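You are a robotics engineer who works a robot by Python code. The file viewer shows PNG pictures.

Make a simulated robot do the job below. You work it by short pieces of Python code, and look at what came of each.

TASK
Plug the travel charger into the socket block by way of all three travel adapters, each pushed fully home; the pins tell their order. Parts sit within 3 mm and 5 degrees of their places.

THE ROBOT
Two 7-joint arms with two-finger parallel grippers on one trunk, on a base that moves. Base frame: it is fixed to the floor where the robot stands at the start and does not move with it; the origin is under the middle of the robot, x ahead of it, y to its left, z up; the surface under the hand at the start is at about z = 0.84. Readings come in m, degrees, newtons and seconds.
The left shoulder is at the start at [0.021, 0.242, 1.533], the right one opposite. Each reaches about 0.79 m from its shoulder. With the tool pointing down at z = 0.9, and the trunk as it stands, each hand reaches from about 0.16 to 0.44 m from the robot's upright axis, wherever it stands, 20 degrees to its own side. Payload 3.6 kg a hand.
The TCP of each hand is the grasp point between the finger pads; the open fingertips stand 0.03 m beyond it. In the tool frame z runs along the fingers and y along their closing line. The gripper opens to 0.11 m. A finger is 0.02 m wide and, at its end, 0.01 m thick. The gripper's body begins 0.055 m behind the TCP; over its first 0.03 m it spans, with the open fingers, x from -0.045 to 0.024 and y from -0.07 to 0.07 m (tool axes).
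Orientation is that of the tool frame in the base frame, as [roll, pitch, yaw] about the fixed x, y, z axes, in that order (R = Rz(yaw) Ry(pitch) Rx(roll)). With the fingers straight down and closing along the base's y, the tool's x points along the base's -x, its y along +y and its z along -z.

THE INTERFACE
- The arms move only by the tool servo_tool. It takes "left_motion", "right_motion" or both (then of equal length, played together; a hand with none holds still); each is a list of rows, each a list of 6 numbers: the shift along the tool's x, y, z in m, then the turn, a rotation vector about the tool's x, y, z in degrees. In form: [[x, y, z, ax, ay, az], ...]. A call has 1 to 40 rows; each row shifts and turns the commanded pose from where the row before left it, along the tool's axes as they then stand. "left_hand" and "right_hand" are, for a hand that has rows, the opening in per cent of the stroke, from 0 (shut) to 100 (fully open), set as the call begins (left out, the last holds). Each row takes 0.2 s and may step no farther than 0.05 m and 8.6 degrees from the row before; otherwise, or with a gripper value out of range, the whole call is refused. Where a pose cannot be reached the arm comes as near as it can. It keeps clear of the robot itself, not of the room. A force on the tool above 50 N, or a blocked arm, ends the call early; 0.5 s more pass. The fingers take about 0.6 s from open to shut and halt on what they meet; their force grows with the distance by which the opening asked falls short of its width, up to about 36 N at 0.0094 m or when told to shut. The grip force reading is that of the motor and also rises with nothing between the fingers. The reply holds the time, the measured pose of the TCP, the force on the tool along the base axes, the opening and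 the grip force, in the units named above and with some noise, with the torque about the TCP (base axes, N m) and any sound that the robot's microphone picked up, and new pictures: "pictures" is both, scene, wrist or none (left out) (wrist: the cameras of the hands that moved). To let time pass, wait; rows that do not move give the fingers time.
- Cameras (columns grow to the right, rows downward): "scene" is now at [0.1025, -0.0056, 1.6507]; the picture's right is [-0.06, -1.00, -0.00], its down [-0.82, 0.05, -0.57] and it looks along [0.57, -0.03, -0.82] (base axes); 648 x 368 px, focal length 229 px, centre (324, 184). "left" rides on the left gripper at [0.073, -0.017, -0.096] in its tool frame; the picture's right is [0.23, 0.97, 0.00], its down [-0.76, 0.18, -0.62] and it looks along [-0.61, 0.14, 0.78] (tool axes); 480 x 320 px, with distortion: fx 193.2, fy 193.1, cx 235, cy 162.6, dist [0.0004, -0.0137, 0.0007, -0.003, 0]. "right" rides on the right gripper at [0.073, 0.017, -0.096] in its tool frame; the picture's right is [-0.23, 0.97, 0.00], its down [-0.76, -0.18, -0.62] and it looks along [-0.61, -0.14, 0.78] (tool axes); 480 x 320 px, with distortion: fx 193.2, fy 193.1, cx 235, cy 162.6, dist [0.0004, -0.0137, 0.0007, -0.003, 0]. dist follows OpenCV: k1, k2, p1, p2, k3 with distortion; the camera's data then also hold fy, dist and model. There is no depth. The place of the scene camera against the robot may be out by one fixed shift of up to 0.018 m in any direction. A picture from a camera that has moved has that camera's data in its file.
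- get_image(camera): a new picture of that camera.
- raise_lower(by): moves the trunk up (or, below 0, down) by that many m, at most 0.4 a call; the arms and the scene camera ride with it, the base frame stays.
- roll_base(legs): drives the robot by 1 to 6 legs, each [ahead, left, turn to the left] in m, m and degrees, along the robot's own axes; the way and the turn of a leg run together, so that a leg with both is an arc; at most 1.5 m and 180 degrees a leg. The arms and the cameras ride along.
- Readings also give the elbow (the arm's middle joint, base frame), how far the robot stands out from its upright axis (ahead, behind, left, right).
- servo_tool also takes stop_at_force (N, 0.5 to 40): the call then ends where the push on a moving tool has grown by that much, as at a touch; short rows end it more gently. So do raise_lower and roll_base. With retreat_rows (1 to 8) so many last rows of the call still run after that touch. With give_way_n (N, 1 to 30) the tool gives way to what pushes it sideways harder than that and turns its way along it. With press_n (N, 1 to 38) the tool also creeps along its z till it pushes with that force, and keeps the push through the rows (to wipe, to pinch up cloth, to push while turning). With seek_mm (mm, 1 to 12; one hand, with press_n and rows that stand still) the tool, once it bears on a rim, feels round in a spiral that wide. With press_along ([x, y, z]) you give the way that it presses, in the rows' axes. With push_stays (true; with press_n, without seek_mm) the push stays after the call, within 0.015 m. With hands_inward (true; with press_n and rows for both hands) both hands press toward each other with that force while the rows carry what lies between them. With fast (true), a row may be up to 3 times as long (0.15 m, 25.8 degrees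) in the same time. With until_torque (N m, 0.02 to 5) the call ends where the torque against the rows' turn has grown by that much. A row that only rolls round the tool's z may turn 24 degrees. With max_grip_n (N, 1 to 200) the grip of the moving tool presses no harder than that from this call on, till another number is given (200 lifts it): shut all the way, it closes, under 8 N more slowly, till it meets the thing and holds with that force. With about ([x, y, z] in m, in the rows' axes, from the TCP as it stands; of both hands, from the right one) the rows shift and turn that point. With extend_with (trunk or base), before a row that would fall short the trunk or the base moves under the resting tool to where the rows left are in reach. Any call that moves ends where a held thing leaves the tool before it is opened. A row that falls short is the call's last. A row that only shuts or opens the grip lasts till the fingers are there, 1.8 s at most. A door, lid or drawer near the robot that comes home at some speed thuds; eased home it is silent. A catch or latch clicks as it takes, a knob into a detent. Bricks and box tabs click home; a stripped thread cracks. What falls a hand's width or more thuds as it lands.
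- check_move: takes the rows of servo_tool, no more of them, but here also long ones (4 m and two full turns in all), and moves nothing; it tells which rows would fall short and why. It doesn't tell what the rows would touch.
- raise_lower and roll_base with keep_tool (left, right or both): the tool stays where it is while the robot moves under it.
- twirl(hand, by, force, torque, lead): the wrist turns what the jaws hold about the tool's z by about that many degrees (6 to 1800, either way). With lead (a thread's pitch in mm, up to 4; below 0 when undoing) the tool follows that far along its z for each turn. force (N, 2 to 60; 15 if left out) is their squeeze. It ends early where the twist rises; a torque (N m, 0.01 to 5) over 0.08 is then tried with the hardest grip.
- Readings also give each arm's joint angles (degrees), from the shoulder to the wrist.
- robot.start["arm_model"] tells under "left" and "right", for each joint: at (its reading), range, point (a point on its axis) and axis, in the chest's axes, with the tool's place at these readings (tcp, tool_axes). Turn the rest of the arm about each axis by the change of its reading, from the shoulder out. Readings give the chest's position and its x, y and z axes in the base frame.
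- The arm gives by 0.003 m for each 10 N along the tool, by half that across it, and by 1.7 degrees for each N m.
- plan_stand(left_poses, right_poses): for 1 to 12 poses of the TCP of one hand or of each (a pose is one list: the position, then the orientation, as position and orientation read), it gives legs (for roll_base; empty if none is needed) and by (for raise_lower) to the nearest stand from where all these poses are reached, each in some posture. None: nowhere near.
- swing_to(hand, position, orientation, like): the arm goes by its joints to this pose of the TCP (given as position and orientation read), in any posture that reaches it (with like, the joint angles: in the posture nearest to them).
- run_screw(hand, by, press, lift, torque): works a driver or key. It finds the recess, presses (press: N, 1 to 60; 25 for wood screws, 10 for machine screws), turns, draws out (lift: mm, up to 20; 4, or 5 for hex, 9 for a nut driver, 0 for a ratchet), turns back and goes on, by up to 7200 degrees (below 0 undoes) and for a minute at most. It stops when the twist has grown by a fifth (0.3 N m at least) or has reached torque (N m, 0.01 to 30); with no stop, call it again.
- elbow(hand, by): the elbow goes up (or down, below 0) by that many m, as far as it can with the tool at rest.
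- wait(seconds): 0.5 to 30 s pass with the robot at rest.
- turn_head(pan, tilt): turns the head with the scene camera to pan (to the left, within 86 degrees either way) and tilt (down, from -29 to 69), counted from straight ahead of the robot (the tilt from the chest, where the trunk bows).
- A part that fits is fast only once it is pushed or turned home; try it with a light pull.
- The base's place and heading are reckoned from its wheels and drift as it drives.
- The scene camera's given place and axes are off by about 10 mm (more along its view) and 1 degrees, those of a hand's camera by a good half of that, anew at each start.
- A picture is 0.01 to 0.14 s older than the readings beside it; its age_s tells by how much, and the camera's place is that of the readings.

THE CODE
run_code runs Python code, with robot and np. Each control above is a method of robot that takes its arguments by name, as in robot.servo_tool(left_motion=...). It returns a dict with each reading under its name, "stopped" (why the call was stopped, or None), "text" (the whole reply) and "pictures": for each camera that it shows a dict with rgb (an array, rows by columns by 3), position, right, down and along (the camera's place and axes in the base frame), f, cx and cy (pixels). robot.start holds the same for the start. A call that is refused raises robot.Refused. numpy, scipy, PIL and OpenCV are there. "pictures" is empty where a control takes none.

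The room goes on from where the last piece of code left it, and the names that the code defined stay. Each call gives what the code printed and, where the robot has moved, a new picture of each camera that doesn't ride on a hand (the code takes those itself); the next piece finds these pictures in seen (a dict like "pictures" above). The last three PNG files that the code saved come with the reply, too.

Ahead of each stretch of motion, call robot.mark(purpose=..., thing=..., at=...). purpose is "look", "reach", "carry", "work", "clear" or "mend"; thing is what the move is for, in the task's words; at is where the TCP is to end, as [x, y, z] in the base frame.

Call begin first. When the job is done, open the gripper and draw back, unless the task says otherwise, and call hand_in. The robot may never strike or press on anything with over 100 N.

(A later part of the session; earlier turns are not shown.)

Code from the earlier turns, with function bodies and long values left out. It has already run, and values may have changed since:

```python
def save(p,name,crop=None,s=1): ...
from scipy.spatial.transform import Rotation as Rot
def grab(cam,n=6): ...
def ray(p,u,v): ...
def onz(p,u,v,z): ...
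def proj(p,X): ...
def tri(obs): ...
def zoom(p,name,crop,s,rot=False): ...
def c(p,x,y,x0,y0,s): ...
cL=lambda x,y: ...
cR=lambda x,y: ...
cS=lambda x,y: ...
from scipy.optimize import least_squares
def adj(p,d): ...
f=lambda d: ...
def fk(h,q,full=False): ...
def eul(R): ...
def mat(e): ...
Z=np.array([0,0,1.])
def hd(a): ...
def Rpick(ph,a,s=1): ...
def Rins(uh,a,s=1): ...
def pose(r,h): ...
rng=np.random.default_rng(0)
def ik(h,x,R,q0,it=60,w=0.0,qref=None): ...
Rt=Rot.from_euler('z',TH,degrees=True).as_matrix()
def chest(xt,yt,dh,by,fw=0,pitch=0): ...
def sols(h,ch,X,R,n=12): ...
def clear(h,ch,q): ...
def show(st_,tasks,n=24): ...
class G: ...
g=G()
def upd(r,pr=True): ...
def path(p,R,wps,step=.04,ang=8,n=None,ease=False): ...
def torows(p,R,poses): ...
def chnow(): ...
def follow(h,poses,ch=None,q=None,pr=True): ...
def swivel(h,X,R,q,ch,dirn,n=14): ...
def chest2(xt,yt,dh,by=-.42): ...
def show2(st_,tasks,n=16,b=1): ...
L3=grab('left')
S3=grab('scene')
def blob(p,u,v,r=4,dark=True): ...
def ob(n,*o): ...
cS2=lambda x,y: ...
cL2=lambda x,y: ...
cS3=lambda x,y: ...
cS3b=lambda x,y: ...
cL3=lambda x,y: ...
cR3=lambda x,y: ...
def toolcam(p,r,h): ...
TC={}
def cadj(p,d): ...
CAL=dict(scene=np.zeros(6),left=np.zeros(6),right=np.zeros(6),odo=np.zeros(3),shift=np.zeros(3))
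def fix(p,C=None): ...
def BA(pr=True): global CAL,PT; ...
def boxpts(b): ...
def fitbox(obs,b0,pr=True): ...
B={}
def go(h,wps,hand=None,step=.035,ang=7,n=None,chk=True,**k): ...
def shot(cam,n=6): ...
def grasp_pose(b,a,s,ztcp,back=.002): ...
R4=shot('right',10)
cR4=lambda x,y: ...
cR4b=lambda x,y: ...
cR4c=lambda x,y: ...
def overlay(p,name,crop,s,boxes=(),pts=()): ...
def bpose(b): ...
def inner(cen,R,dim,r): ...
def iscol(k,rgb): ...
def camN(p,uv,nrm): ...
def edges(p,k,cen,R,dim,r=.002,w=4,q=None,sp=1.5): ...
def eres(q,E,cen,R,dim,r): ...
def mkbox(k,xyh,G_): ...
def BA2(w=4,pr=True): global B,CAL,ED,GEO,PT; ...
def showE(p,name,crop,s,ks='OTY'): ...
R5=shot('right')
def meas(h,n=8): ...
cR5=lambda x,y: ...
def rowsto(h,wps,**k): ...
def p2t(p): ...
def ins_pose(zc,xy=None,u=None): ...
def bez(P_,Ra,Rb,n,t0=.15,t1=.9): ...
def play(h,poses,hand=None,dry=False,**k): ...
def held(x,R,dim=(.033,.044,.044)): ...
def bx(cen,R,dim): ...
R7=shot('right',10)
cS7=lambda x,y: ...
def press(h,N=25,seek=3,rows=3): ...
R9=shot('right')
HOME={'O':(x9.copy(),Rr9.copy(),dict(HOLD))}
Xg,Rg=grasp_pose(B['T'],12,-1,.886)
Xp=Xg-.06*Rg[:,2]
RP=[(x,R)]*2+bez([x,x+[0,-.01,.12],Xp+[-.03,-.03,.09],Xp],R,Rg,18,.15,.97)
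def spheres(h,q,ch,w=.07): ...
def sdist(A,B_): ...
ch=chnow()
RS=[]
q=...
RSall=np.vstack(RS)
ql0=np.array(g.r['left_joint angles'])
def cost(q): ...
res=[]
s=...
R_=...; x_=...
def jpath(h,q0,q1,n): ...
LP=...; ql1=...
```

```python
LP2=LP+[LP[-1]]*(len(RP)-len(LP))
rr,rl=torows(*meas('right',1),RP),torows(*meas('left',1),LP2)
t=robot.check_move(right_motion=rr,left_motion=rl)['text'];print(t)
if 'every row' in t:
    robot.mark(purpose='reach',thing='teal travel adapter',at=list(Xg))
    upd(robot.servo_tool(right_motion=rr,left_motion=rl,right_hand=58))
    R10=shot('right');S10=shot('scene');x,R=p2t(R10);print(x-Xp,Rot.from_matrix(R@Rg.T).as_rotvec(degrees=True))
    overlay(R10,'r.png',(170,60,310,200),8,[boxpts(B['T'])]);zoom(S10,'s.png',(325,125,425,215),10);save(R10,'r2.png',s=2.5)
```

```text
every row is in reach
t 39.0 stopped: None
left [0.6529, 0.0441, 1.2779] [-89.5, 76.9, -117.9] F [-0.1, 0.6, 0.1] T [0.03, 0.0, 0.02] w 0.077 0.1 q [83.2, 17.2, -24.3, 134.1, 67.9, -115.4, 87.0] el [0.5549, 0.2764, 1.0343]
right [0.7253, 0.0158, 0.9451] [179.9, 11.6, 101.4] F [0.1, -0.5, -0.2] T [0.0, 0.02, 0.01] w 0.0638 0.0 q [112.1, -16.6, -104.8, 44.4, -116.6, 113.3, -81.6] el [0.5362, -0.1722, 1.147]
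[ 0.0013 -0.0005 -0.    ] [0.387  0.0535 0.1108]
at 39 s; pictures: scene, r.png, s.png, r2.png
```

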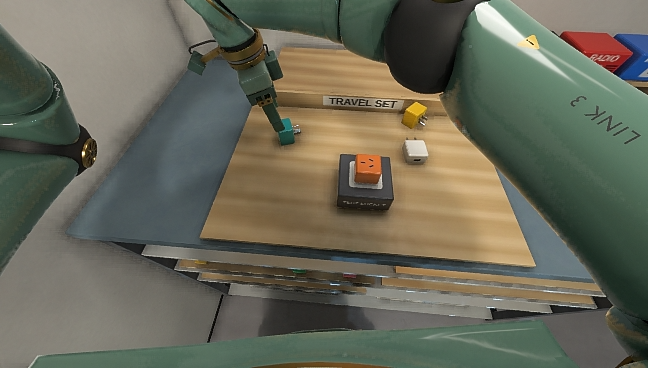

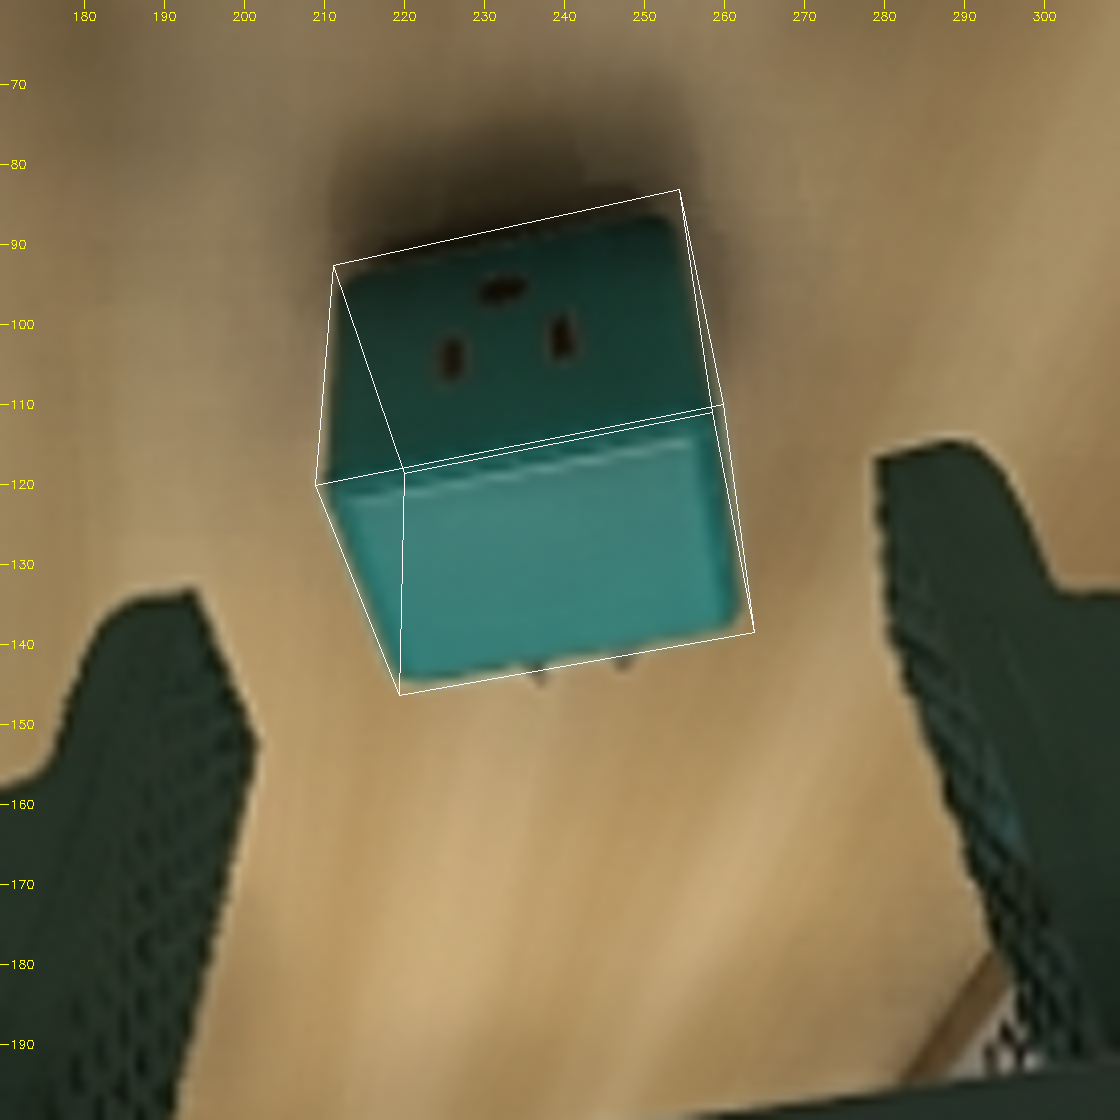

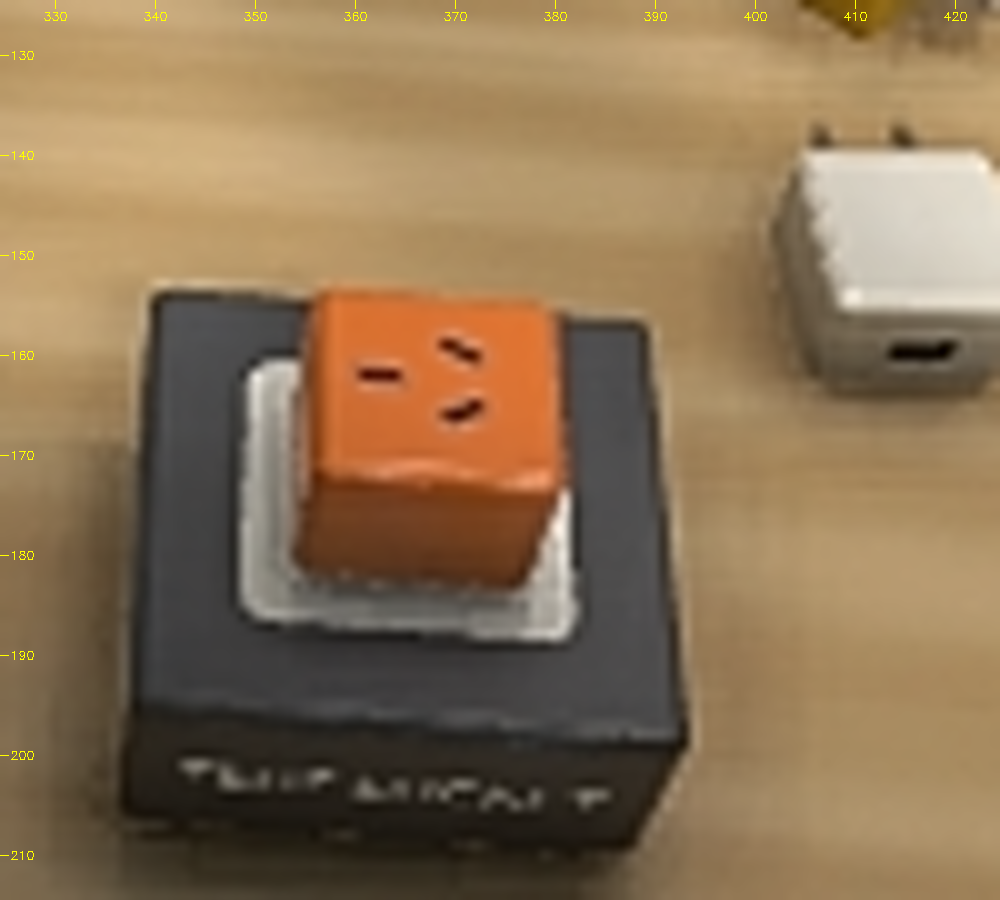

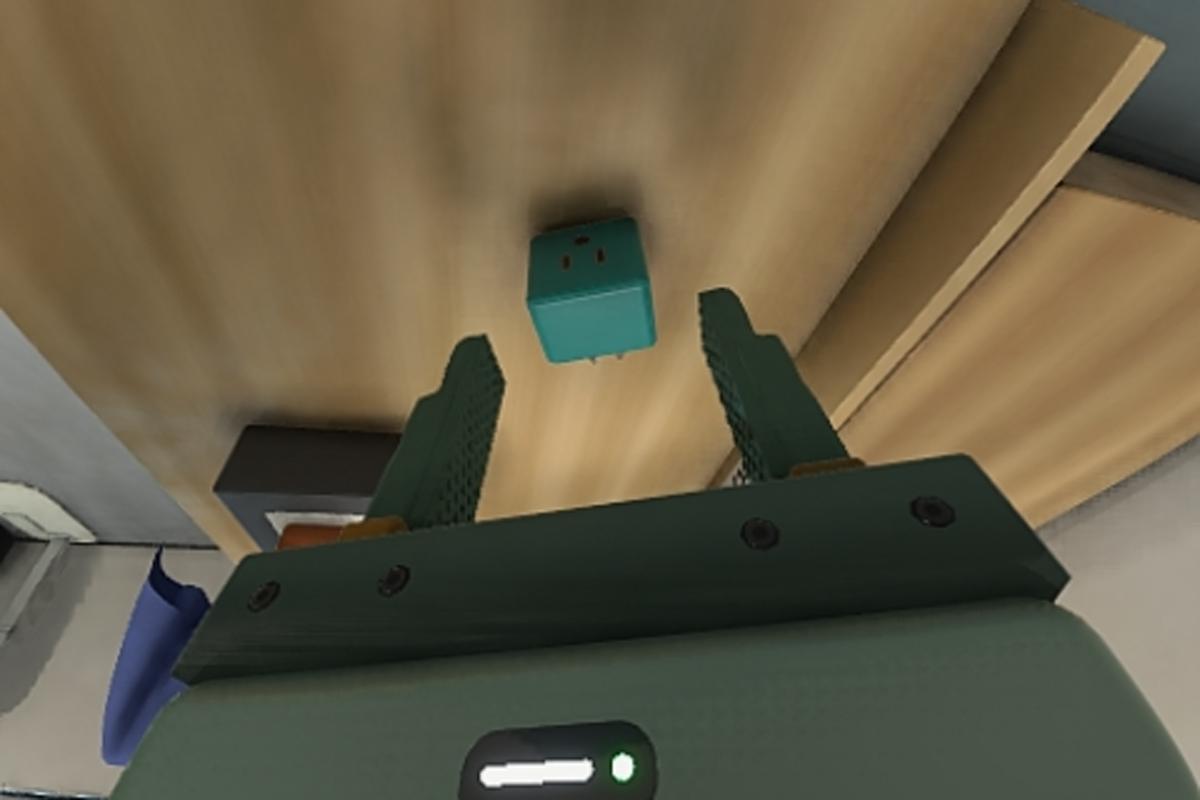

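```python
Xg,Rg=grasp_pose(B['T'],11.8,-1,.886,back=.002)
go('right',[(Xg-.012*Rg[:,2],Rg),(Xg,Rg)],step=.02)
R11=shot('right');x11,Rr11=p2t(R11);print(x11-Xg,eul(Rr11))
overlay(R11,'r.png',(180,100,300,205),9,[boxpts(B['T'])])
if abs((x11-Xg)[2])<.003 and np.linalg.norm(x11-Xg)<.004:
    upd(robot.servo_tool(right_motion=[[0]*6],right_hand=0),'right')
    R12=shot('right');x12,Rr12=p2t(R12);print(x12-Xg,eul(Rr12))
    overlay(R12,'r2.png',(180,100,300,205),9,[boxpts(B['T'])])
```

```text
t 40.2 stopped: None
right [0.7275, 0.0013, 0.8863] [-179.9, 12.2, 101.4] F [-0.6, -0.4, -0.7] T [0.05, -0.03, 0.01] w 0.0638 0.1 q [105.8, -14.3, -106.5, 47.4, -118.4, 107.3, -76.9] el [0.5423, -0.1837, 1.1223]
[-0.0015 -0.0026  0.0002] [-179.857    12.1685  101.4611]
t 41.1 stopped: None
right [0.7275, 0.0017, 0.8868] [-179.9, 12.2, 101.4] F [0.1, 0.2, 1.5] T [-0.04, 0.0, 0.0] w 0.0433 35.8 q [105.9, -14.4, -106.5, 47.1, -118.3, 107.3, -77.0] el [0.5409, -0.1827, 1.1171]
[-0.0015 -0.0022  0.0006] [-179.8393   12.1665  101.4382]
at 41 s; pictures: scene, r.png, r2.png
```

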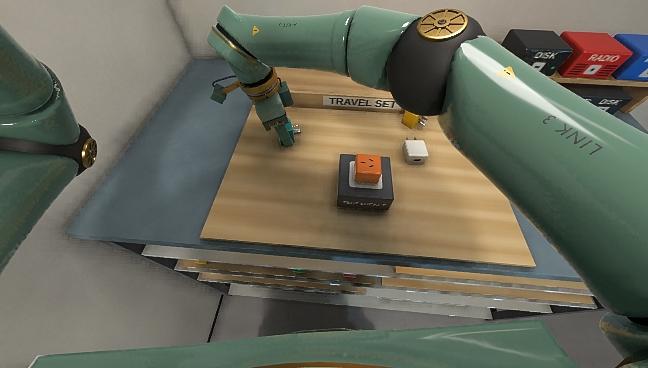

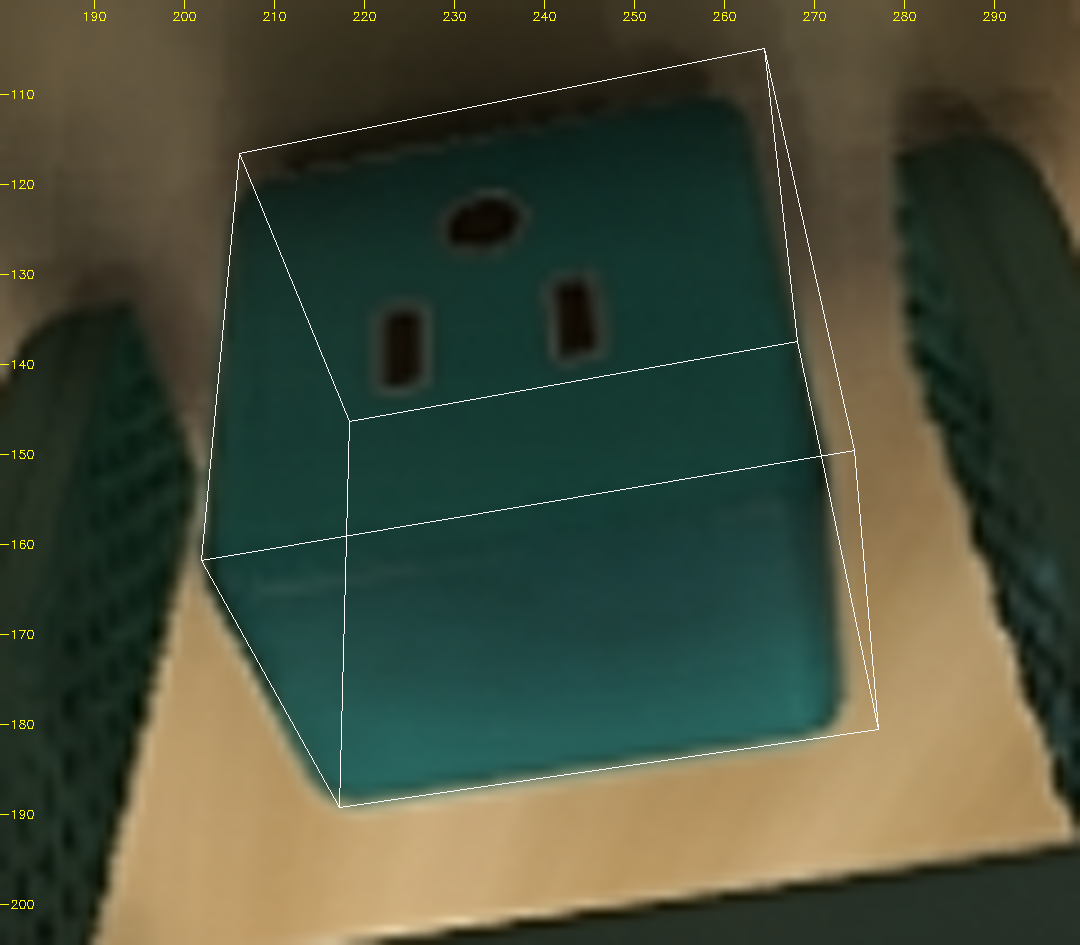

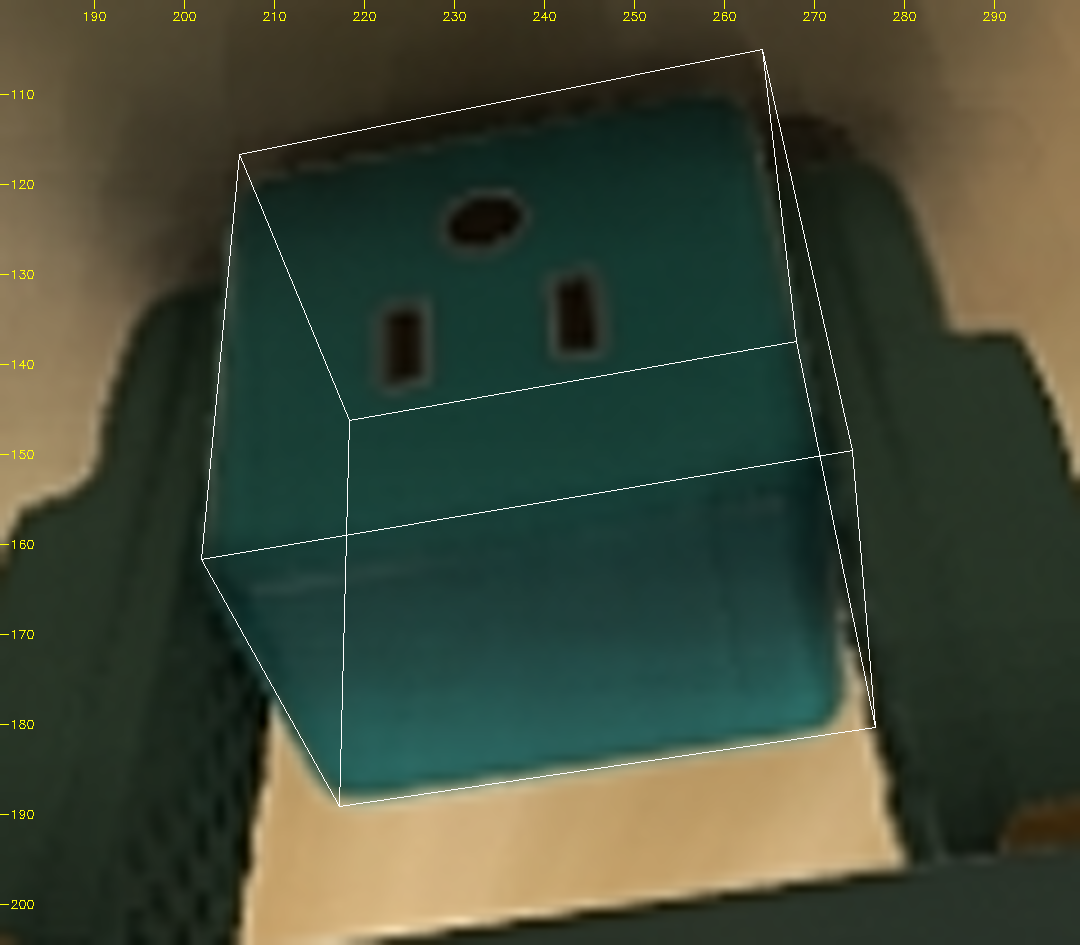

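```python
cT,RT,dT=bpose(B['T'])
pp=[cT+RT@np.array([x_,y,z]) for y,z,l in[(0,-.0115,.020),(.0069,.003,.017),(-.0069,.003,.017)] for x_ in(.016,.016+l)]
overlay(R5,'r.png',(40,105,120,160),12,[],pp);overlay(R7,'r2.png',(300,60,355,112),14,[],pp)
HOLD=dict(c=np.array([-.0004,0,.0139]),a=12.1,s=-1)
SC=np.array([.5732,-.1551]);Z1=.9178+.0325
Xi,Ri=ins_pose(Z1+.020+.013);print(Xi)
x,R=meas('right',1)
CP=bez([x,x+[-.005,-.01,.15],Xi+[.02,.02,.09],Xi],R,Ri,19,.1,.92)
for p,R_ in CP[::2]:print(p)
follow('right',CP+[ins_pose(Z1)]);play('right',CP,dry=True)
q=np.array(g.r['right_joint angles']);SL=spheres('left',np.array(g.r['left_joint angles']),chnow());ds=[]
for P_ in CP:q=follow('right',[P_],q=q,pr=False);ds.append(sdist(SL,spheres('right',q,chnow())))
print(np.round(ds,3))
```

```text
[ 0.5707 -0.1684  0.9866]
[ 0.7245 -0.0008  0.8958]
[ 0.7213 -0.005   0.9215]
[ 0.7128 -0.015   0.9534]
[ 0.697  -0.0327  0.9857]
[ 0.6742 -0.0579  1.0125]
[ 0.6468 -0.0876  1.0295]
[ 0.6184 -0.1182  1.034 ]
[ 0.5935 -0.1446  1.0249]
[ 0.5774 -0.1616  1.0054]
[ 0.5707 -0.1684  0.9866]
0 [ 107.  -13. -106.   50. -118.  108.  -76.] 0.0001 [ 0.57 -0.09  1.13] [0.23 0.32]
3 [ 110.   -3.  -99.   62. -116.  105.  -70.] 0.0 [ 0.59 -0.14  1.14] [0.28 0.36]
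6 [ 107.   14.  -86.   82. -112.   98.  -59.] 0.0 [ 0.6  -0.23  1.14] [0.28 0.45]
9 [  97.   32.  -71.  103. -107.   87.  -48.] 0.0 [ 0.59 -0.33  1.09] [0.25 0.55]
12 [ 80.  48. -56. 119. -97.  70. -44.] 0.0 [ 0.53 -0.41  1.04] [0.19 0.65]
15 [ 56.  60. -43. 128. -80.  50. -52.] 0.0001 [ 0.46 -0.47  1.  ] [0.15 0.72]
18 [ 42.  63. -37. 129. -69.  43. -65.] 0.0002 [ 0.42 -0.48  0.99] [0.14 0.72]
19 [ 37.  62. -38. 126. -69.  43. -72.] 0.0 [ 0.42 -0.48  0.97] [0.13 0.72]
not moved; 19 0.022 7.1 every row is in reach
[0.094 0.088 0.085 0.077 0.073 0.064 0.065 0.077 0.099 0.112 0.122 0.14  0.165 0.193 0.22  0.234 0.245 0.254 0.262]
at 41 s; pictures: scene, r.png, r2.png
```

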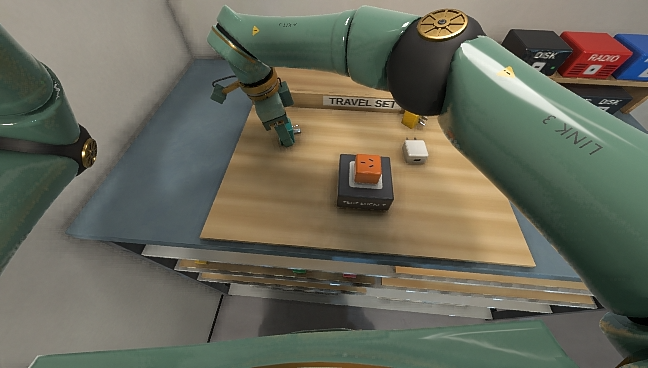

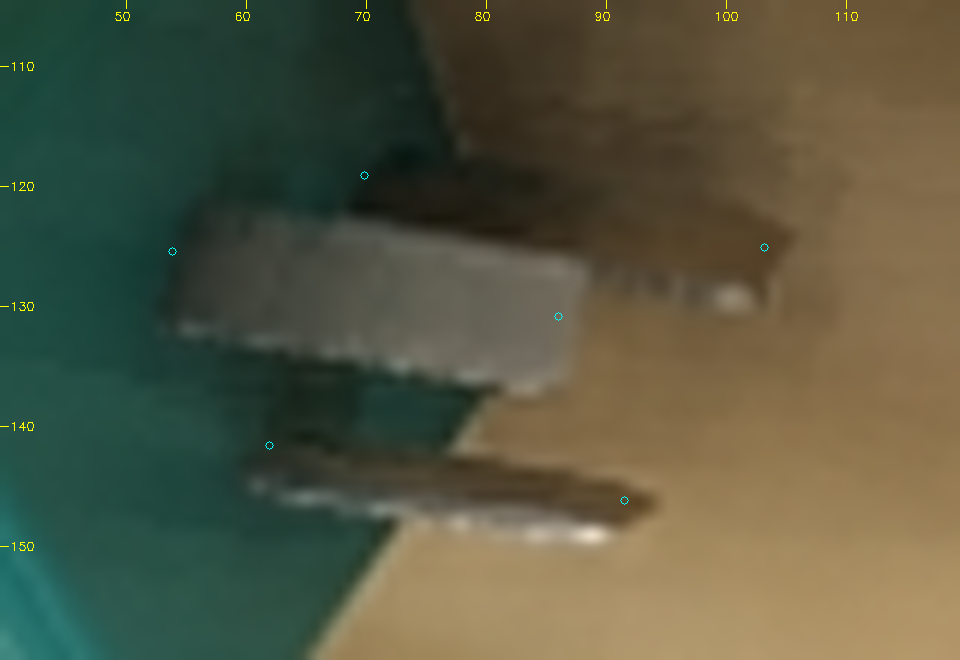

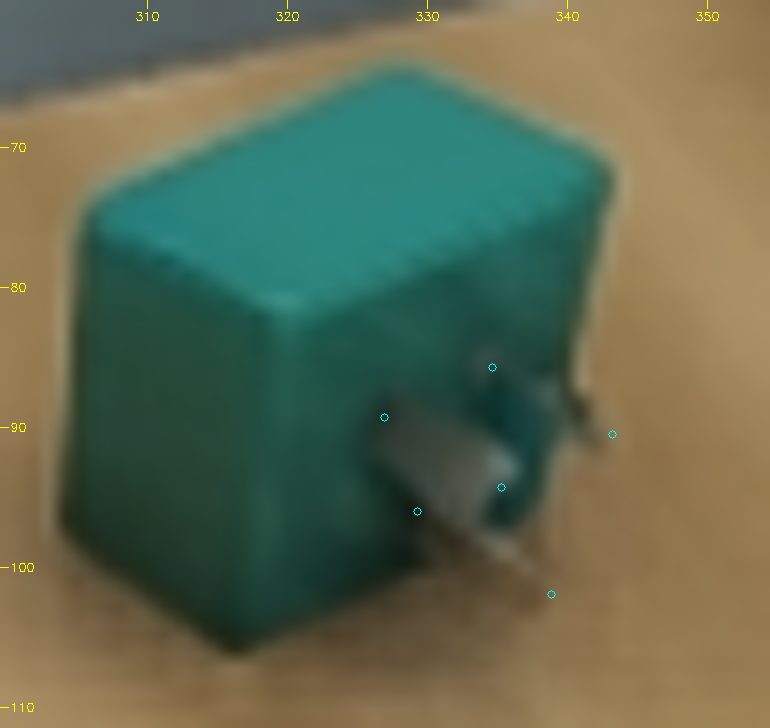

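```python
robot.mark(purpose='carry',thing='teal travel adapter',at=list(ins_pose(Z1)[0]))
play('right',CP)
R13=shot('right');S13=shot('scene');x13,Rr13=p2t(R13);print(x13-Xi,Rot.from_matrix(Rr13@Ri.T).as_rotvec(degrees=True))
cen,Rb,dim=held(x13,Rr13)
HO=HOLD;HOLD=HOME['O'][2];boxO=held(*HOME['O'][:2]);HOLD=HO
overlay(S13,'s.png',(325,100,425,205),9,[bx(cen,Rb,dim),bx(*boxO)])
overlay(R13,'r.png',(170,90,310,210),8,[bx(cen,Rb,dim),bx(*boxO)])
```

```text
t 45.3 stopped: None
right [0.5721, -0.1649, 0.986] [179.6, -77.9, 79.5] F [0.7, -0.3, -0.3] T [0.03, 0.0, 0.04] w 0.0433 36.6 q [40.0, 61.0, -34.6, 129.2, -73.3, 44.4, -62.2] el [0.333, -0.5455, 0.975]
[ 0.0002  0.0019 -0.0007] [ 0.0312 -0.102  -0.4333]
at 45 s; pictures: scene, s.png, r.png
```

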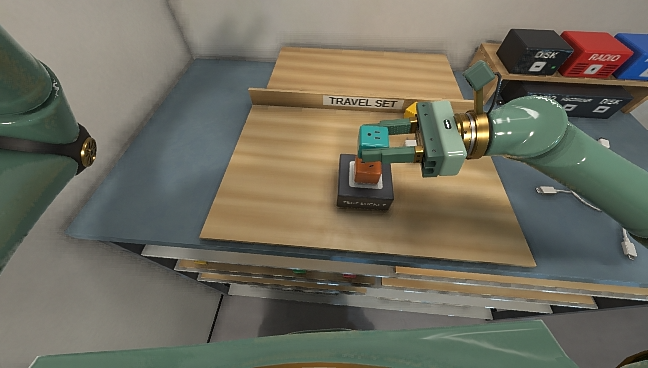

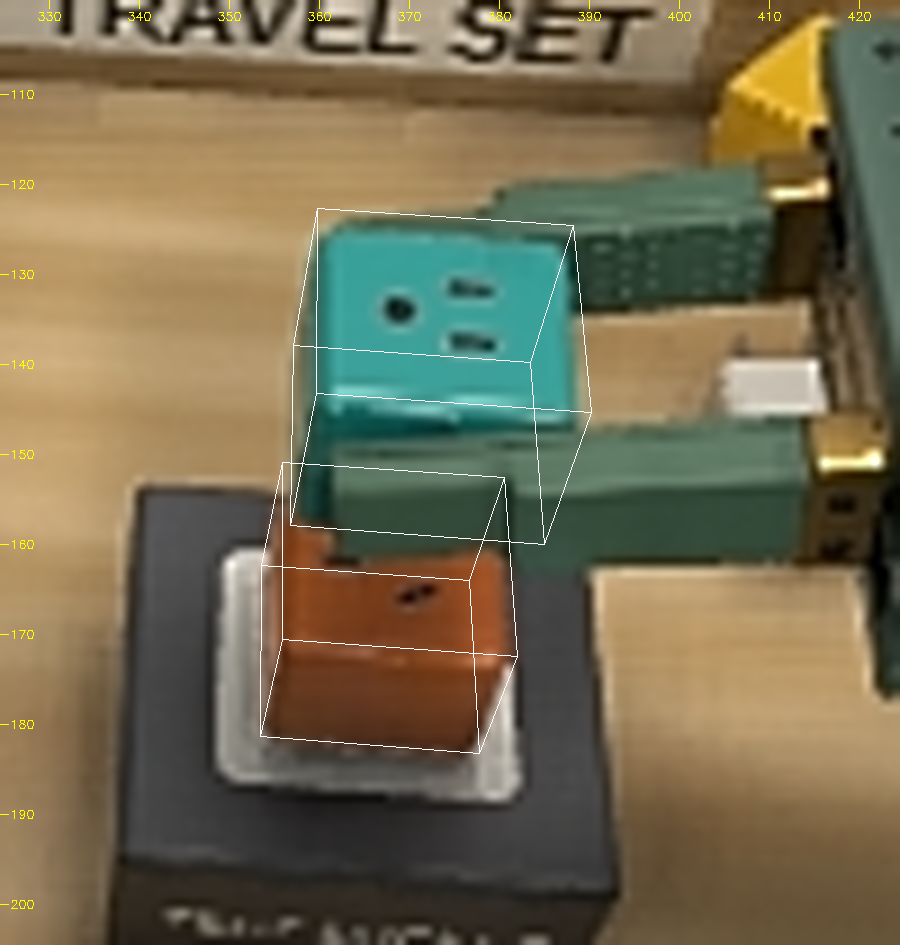

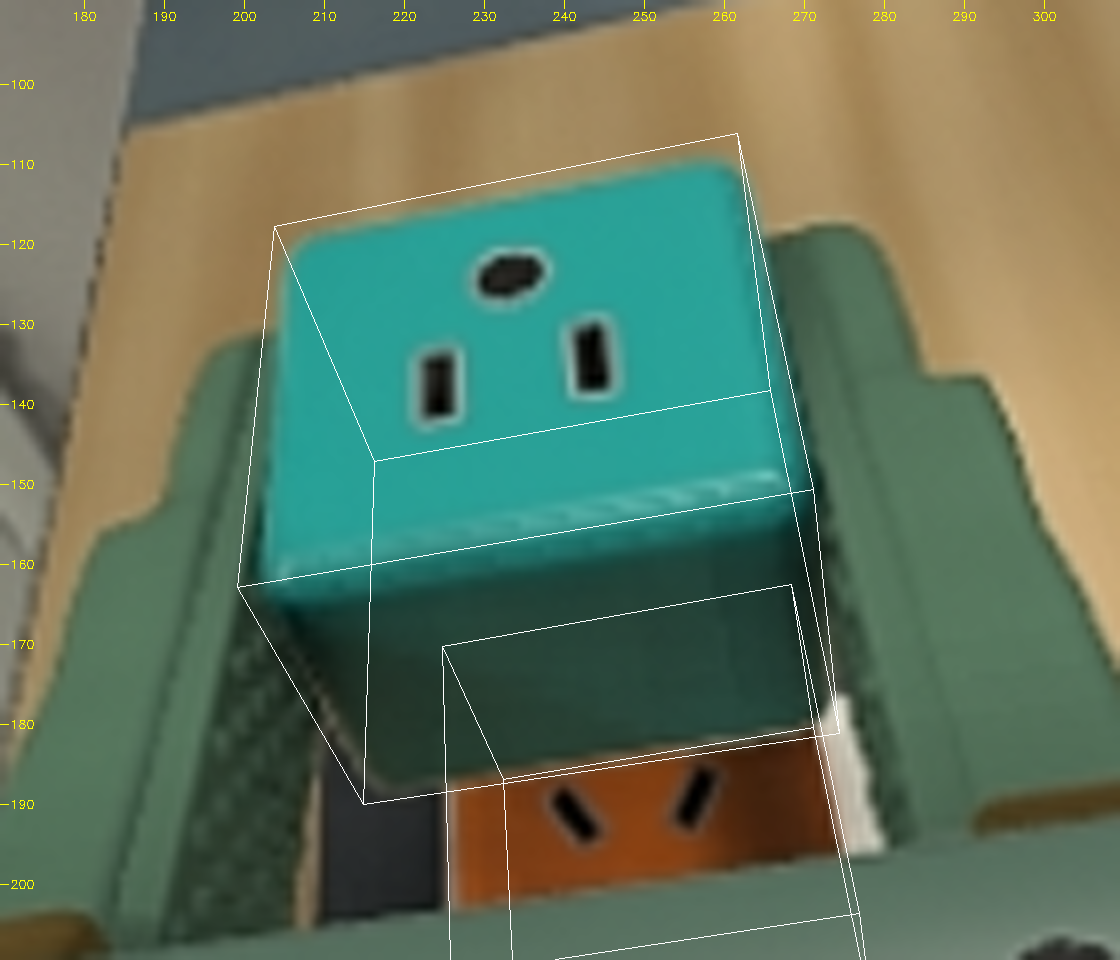

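```python
ztop=.9178+.0155
q9,q13=fix(R9),fix(R13)
for a,b in[((224.65,140.75),(241.3,191.3)),((244.9,137.15),(256.3,189.0))]:
    X=onz(q9,*a,ztop);bb=blob(R13,*b,5)[1:];X2=onz(q13,*bb,ztop);print(X,X2,X2-X,bb)
qs=fix(S10)
for a in[(380,374),(462,411),(461,350)]:print(onz(qs,*blob(*c(S10,*a,325,125,10),3)[1:],ztop))
# teal's own holes, both cameras
qs=fix(S13)
for a,b in[((399,310),(510,276)),((471,342),(439,387)),((471,289),(592,358))]:
    X,e=tri([(qs,*blob(*c(S13,*a,325,100,9),3)[1:]),(q13,*blob(*c(R13,*b,170,90,8),7)[1:])]);print(X,Rb.T@(X-cen),e)
```

```text
[ 0.566  -0.1577  0.9333] [ 0.5651 -0.1584  0.9333] [-0.0009 -0.0007  0.    ] (np.float64(241.30448773699774), np.float64(191.38945903635414))
[ 0.5795 -0.16    0.9333] [ 0.5801 -0.1609  0.9333] [ 0.0006 -0.0009  0.    ] (np.float64(257.8219249934435), np.float64(188.63266019756972))
[ 0.5736 -0.1448  0.9333]
[ 0.5641 -0.1575  0.9333]
[ 0.5777 -0.16    0.9333]
[ 0.575  -0.1449  0.9984] [-0.0158 -0.0001 -0.0085] [array([-0.2, -0.4]), array([-0.4,  0.8])]
[ 0.5664 -0.1554  0.9981] [-0.0154 -0.0066  0.0035] [array([-0.2, -0.3]), array([-0.3,  0.6])]
[ 0.579  -0.1578  0.9979] [-0.0152  0.0063  0.0034] [array([-0.2, -0.3]), array([-0.4,  0.8])]
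at 45 s; pictures: none, as the robot has not moved
```

```python
SC=np.array([.5726,-.1556])
Xi,Ri=ins_pose(Z1+.020+.003)
go('right',[(Xi,Ri)],step=.006)
x,R=meas('right',1);print(x-Xi,Rot.from_matrix(R@Ri.T).as_rotvec(degrees=True))
if np.linalg.norm((x-Xi)[:2])<.0022:
    robot.mark(purpose='work',thing='teal travel adapter into the orange one',at=list(ins_pose(Z1)[0]))
    press('right',25,3)
R14=shot('right');S14=shot('scene');x14,Rr14=p2t(R14);cen,Rb,dim=held(x14,Rr14);print(x14,cen,Rot.from_matrix(Rr14@Ri.T).as_rotvec(degrees=True))
overlay(R14,'r.png',(170,90,310,210),8,[])
overlay(S14,'s.png',(325,115,425,205),10,[])
```

```text
t 46.1 stopped: None
right [0.5694, -0.1678, 0.9768] [179.6, -78.0, 80.0] F [0.9, 0.0, -0.8] T [0.03, 0.0, 0.01] w 0.0433 36.1 q [38.4, 60.9, -34.3, 128.3, -72.3, 45.1, -65.4] el [0.3284, -0.5482, 0.9683]
[-0.0005 -0.0012  0.0007] [ 0.0582 -0.0564  0.0738]
t 51.0 stopped: stopped in row 3 (right hand): it sank and bears again, or is held from two sides; the commanded pose is now the measured one
right [0.5702, -0.1681, 0.9556] [177.3, -80.4, 82.4] F [1.6, 0.5, 3.4] T [-0.08, 0.09, 0.0] w 0.0433 36.2 q [33.0, 59.0, -33.1, 126.0, -69.2, 44.8, -73.7] el [0.3181, -0.5416, 0.953]
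["right joints allow a turn about the tool's z of: [330.0, -100.0]", 'the right tool went since the first touch: [-0.0002, -0.0007, -0.0112]', 'heard: snap', 'stopped in row 3 (right hand): it sank and bears again, or is held from two sides; the commanded pose is now the measured one']
[ 0.5702 -0.1693  0.9545] [ 0.5727 -0.1559  0.9517] [ 2.3007 -0.8508  0.0979]
at 51 s; pictures: scene, r.png, s.png
```

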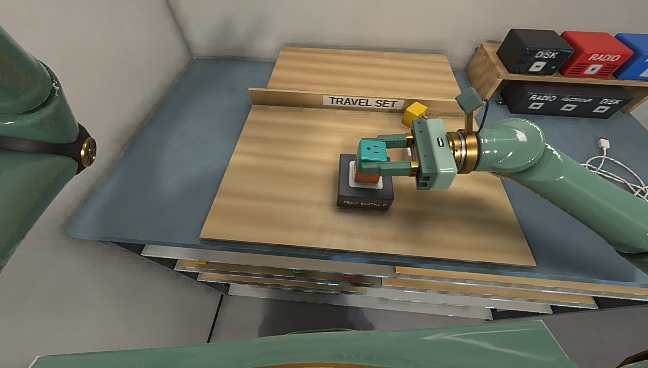

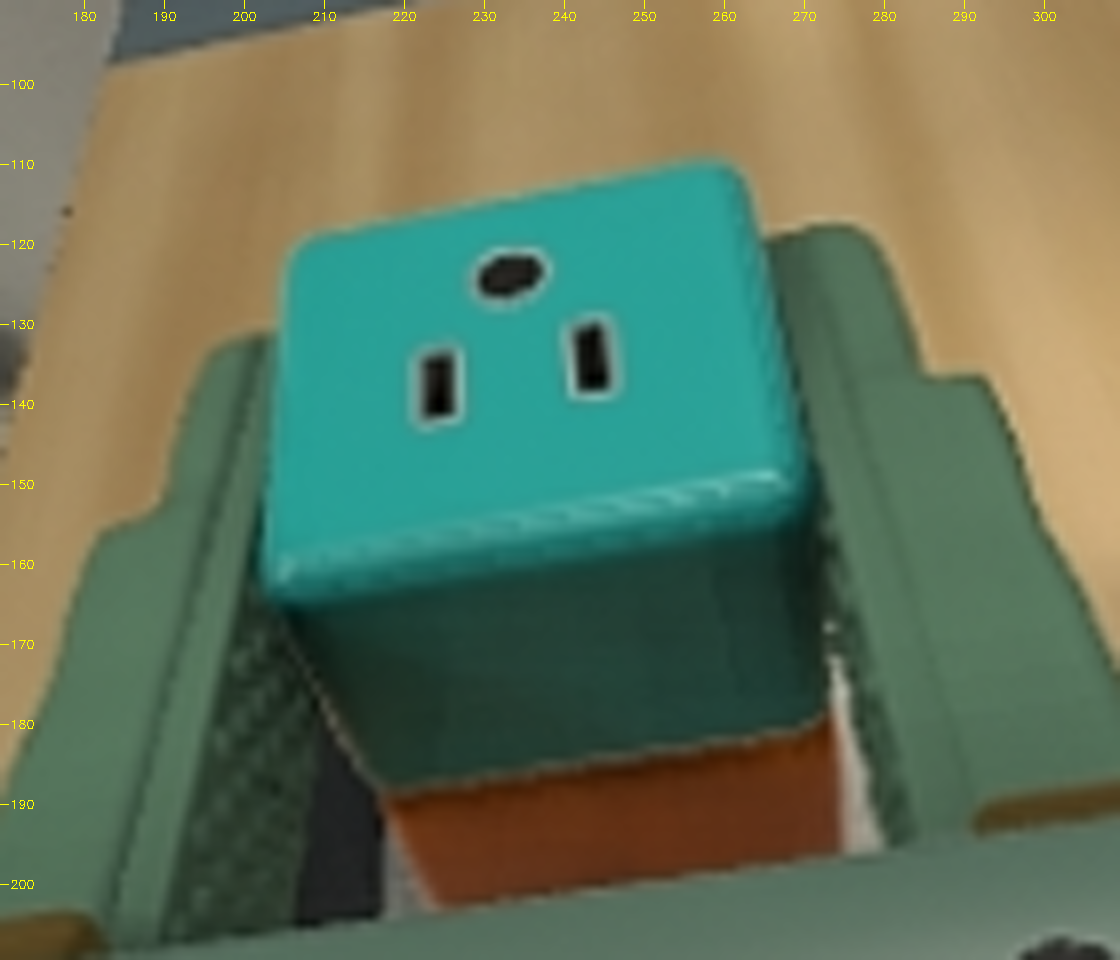

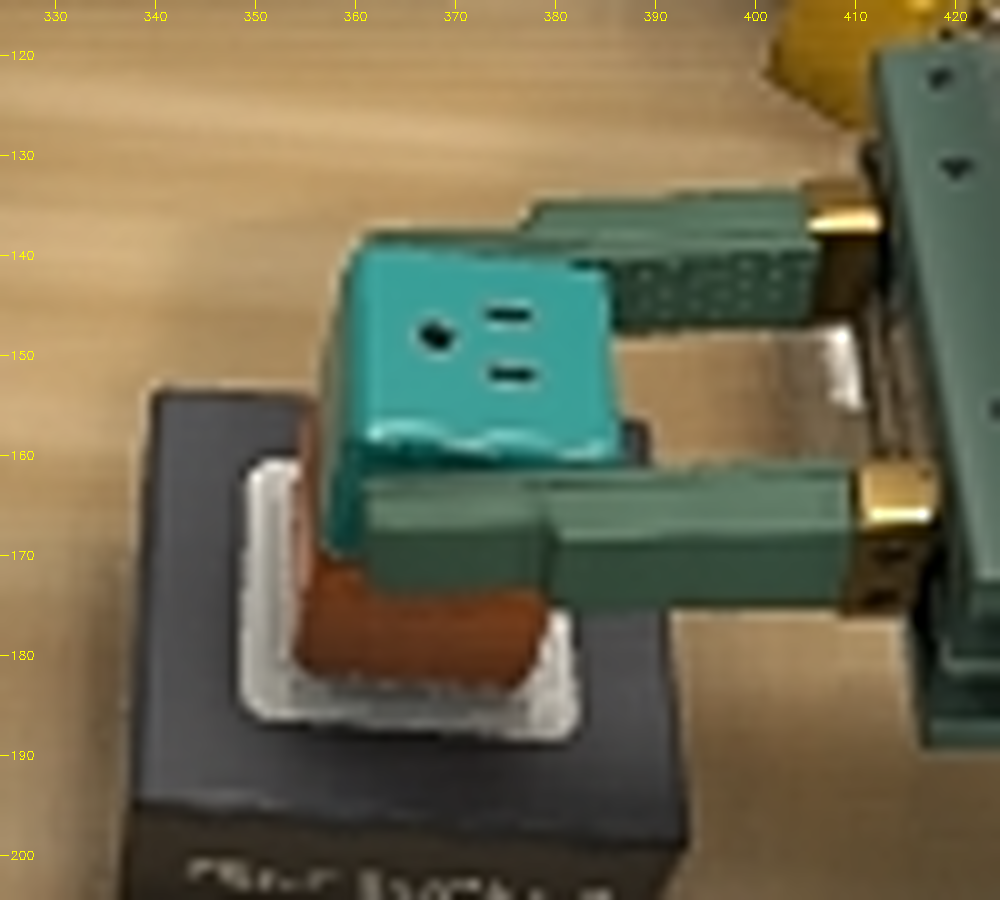

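```python
def seat(h,rv_deg,pivot,N=22,n=3,hold=2):
    x,R=meas(h,1)
    rows=[[0,0,0]+[float(v) for v in R.T@np.array(rv_deg)/n]]*n+[[0]*6]*hold
    r=upd(robot.servo_tool(**{h+'_motion':rows},press_n=N,press_along=[float(v) for v in R.T@-Z],about=[float(v) for v in R.T@(pivot-x)]),h)
    print([l for l in r['text'].split('\n') if not l.startswith(('left_','right_','chest','robot','trunk','stands','head','clock'))])
seat('right',[-3.4,1.1,0],cen-[0,0,.016],22,4,3)
R15=shot('right');S15=shot('scene');x15,Rr15=p2t(R15);cen,Rb,dim=held(x15,Rr15);print(x15,cen,Rot.from_matrix(Rr15@Ri.T).as_rotvec(degrees=True))
overlay(R15,'r.png',(170,90,310,210),8,[])
overlay(S15,'s.png',(325,115,425,205),10,[])
```

```text
t 52.5 stopped: None
right [0.5717, -0.1668, 0.954] [178.3, -77.8, 81.3] F [0.3, -0.6, 21.3] T [0.4, -0.06, -0.01] w 0.0433 35.7 q [35.8, 59.8, -35.2, 126.4, -72.3, 45.2, -69.8] el [0.3264, -0.5413, 0.9601]
["right joints allow a turn about the tool's z of: [330.0, -100.0]"]
[ 0.5699 -0.1693  0.9537] [ 0.5724 -0.1561  0.9504] [-0.1098 -0.2573  0.1966]
at 53 s; pictures: scene, r.png, s.png
```

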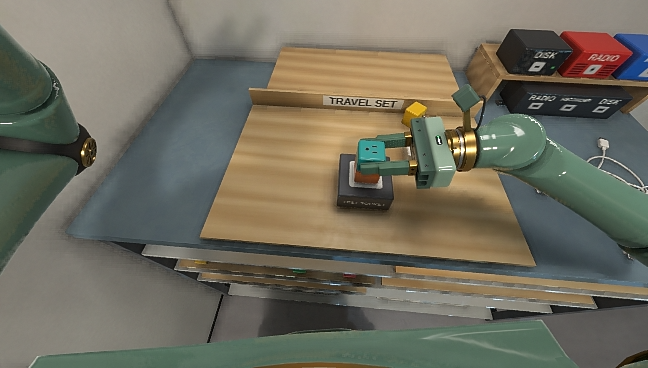

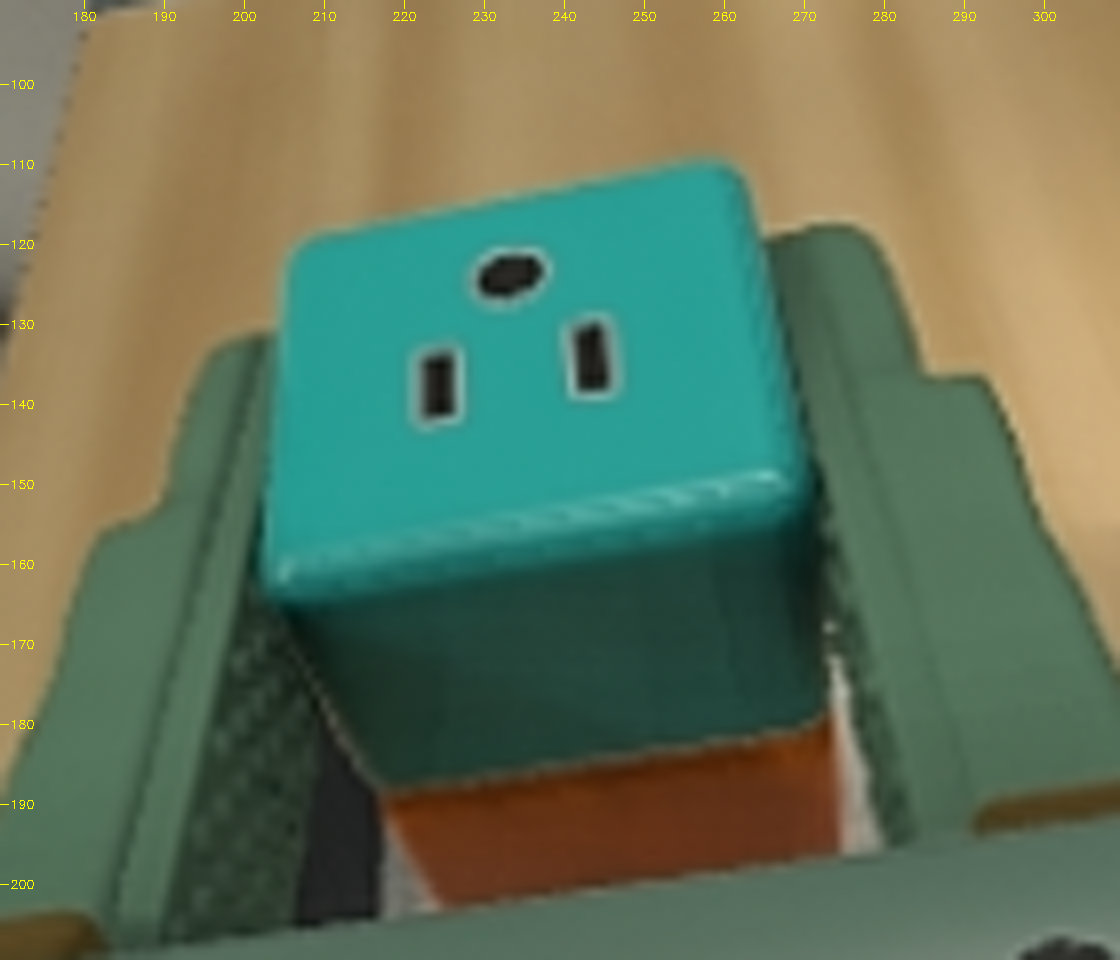

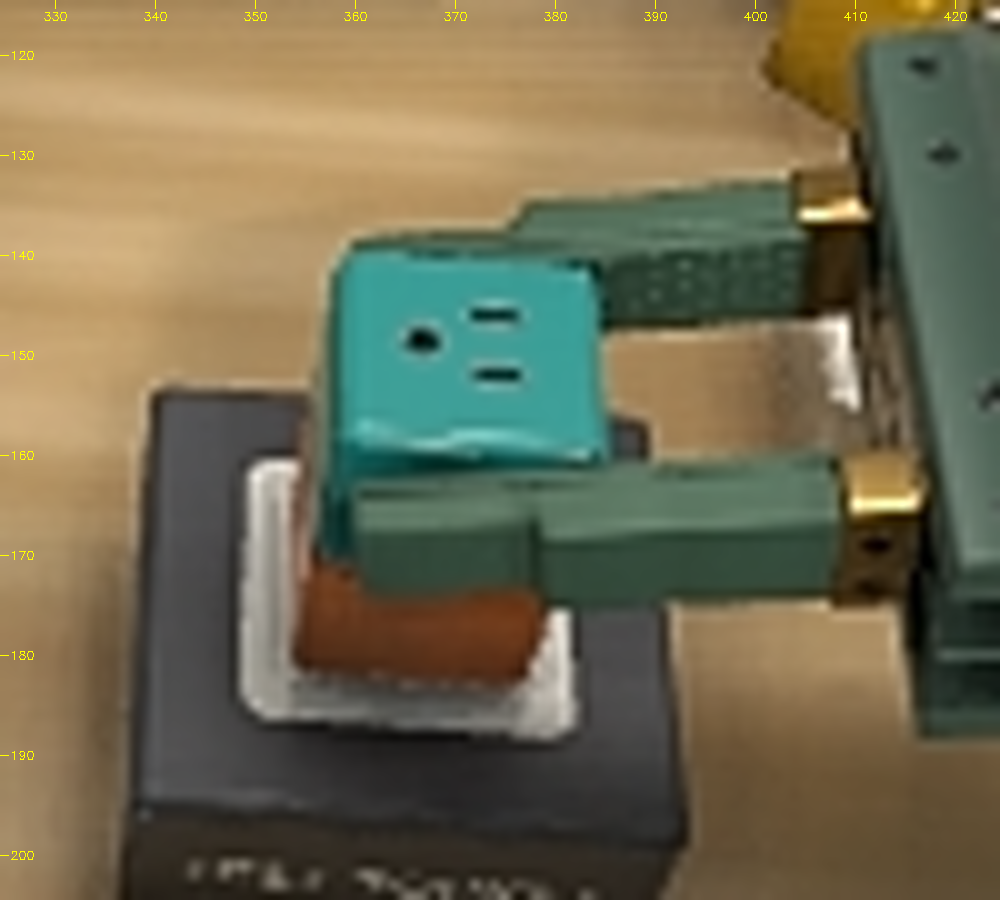

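```python
HOME['T']=(x15.copy(),Rr15.copy(),dict(HOLD))
qq=cadj(TC['right'],CAL['right'])
def onplane(p,u,v,X0,n):
    d=ray(p,u,v);return p['position']+d*((np.array(X0)-p['position'])@n)/(d@n)
for uv in[(279,116.6),(288,114.3),(293,116),(296,121),(301.5,133),(311,133.5),(320,149),(339,183)]:
    print(uv,onplane(qq,*uv,[.01,0,0],np.array([1.,0,0])))
cY,RY,dY=bpose(B['Y'])
pp=[cY+RY@np.array([x_,y,z]) for y,z,l in[(0,-.0085,.019),(.0064,.0035,.016),(-.0064,.0035,.016)] for x_ in(.016,.016+l)]
overlay(S3,'s.png',(395,98,440,135),20,[],pp);overlay(L3,'l.png',(52,12,102,62),14,[],pp)
nf=hd(-10.6)
for n in('lab_tl','lab_tr','lab_bl','fenceLb','fenceLt','fenceRt'):print(n,PT[n]@nf)
print(cY@nf)
q=fix(R4);print([(onz(q,*cR4c(*u)[1:],.8965)@nf).round(4) for u in[(270,0),(520,240),(800,520),(1020,725)]],[(onz(q,*cR4c(*u)[1:],.8965)@nf).round(4) for u in[(420,0),(700,290),(1072,697)]])
q=fix(R5);print([(onz(q,*c(R5,*u,0,0,2.5)[1:],.8965)@nf).round(4) for u in[(485,0),(700,203),(960,437),(1135,598)]])
q=fix(S3);print([(onz(q,*cS3b(*u)[1:],.851)@nf).round(4) for u in[(200,165),(400,177),(640,188),(950,210)]])
```

```text
(279, 116.6) [0.01   0.0335 0.0309]
(288, 114.3) [0.01   0.0403 0.0318]
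(293, 116) [0.01   0.0431 0.0277]
(296, 121) [0.01   0.0434 0.0197]
(301.5, 133) [0.01   0.043  0.0035]
(311, 133.5) [0.01   0.0481 0.0011]
(320, 149) [ 0.01    0.0481 -0.0155]
(339, 183) [ 0.01    0.0478 -0.0417]
lab_tl 0.8378648780020361
lab_tr 0.8349445567894644
lab_bl 0.8335818306074573
fenceLb 0.8357020496427437
fenceLt 0.8415933533576155
fenceRt 0.8348569349839382
0.8015110971236548
[np.float64(0.8341), np.float64(0.834), np.float64(0.8332), np.float64(0.8345)] [np.float64(0.8433), np.float64(0.8436), np.float64(0.8431)]
[np.float64(0.8345), np.float64(0.8334), np.float64(0.8335), np.float64(0.8359)]
[np.float64(0.8339), np.float64(0.8339), np.float64(0.8355), np.float64(0.834)]
at 53 s; pictures: s.png, l.png
```

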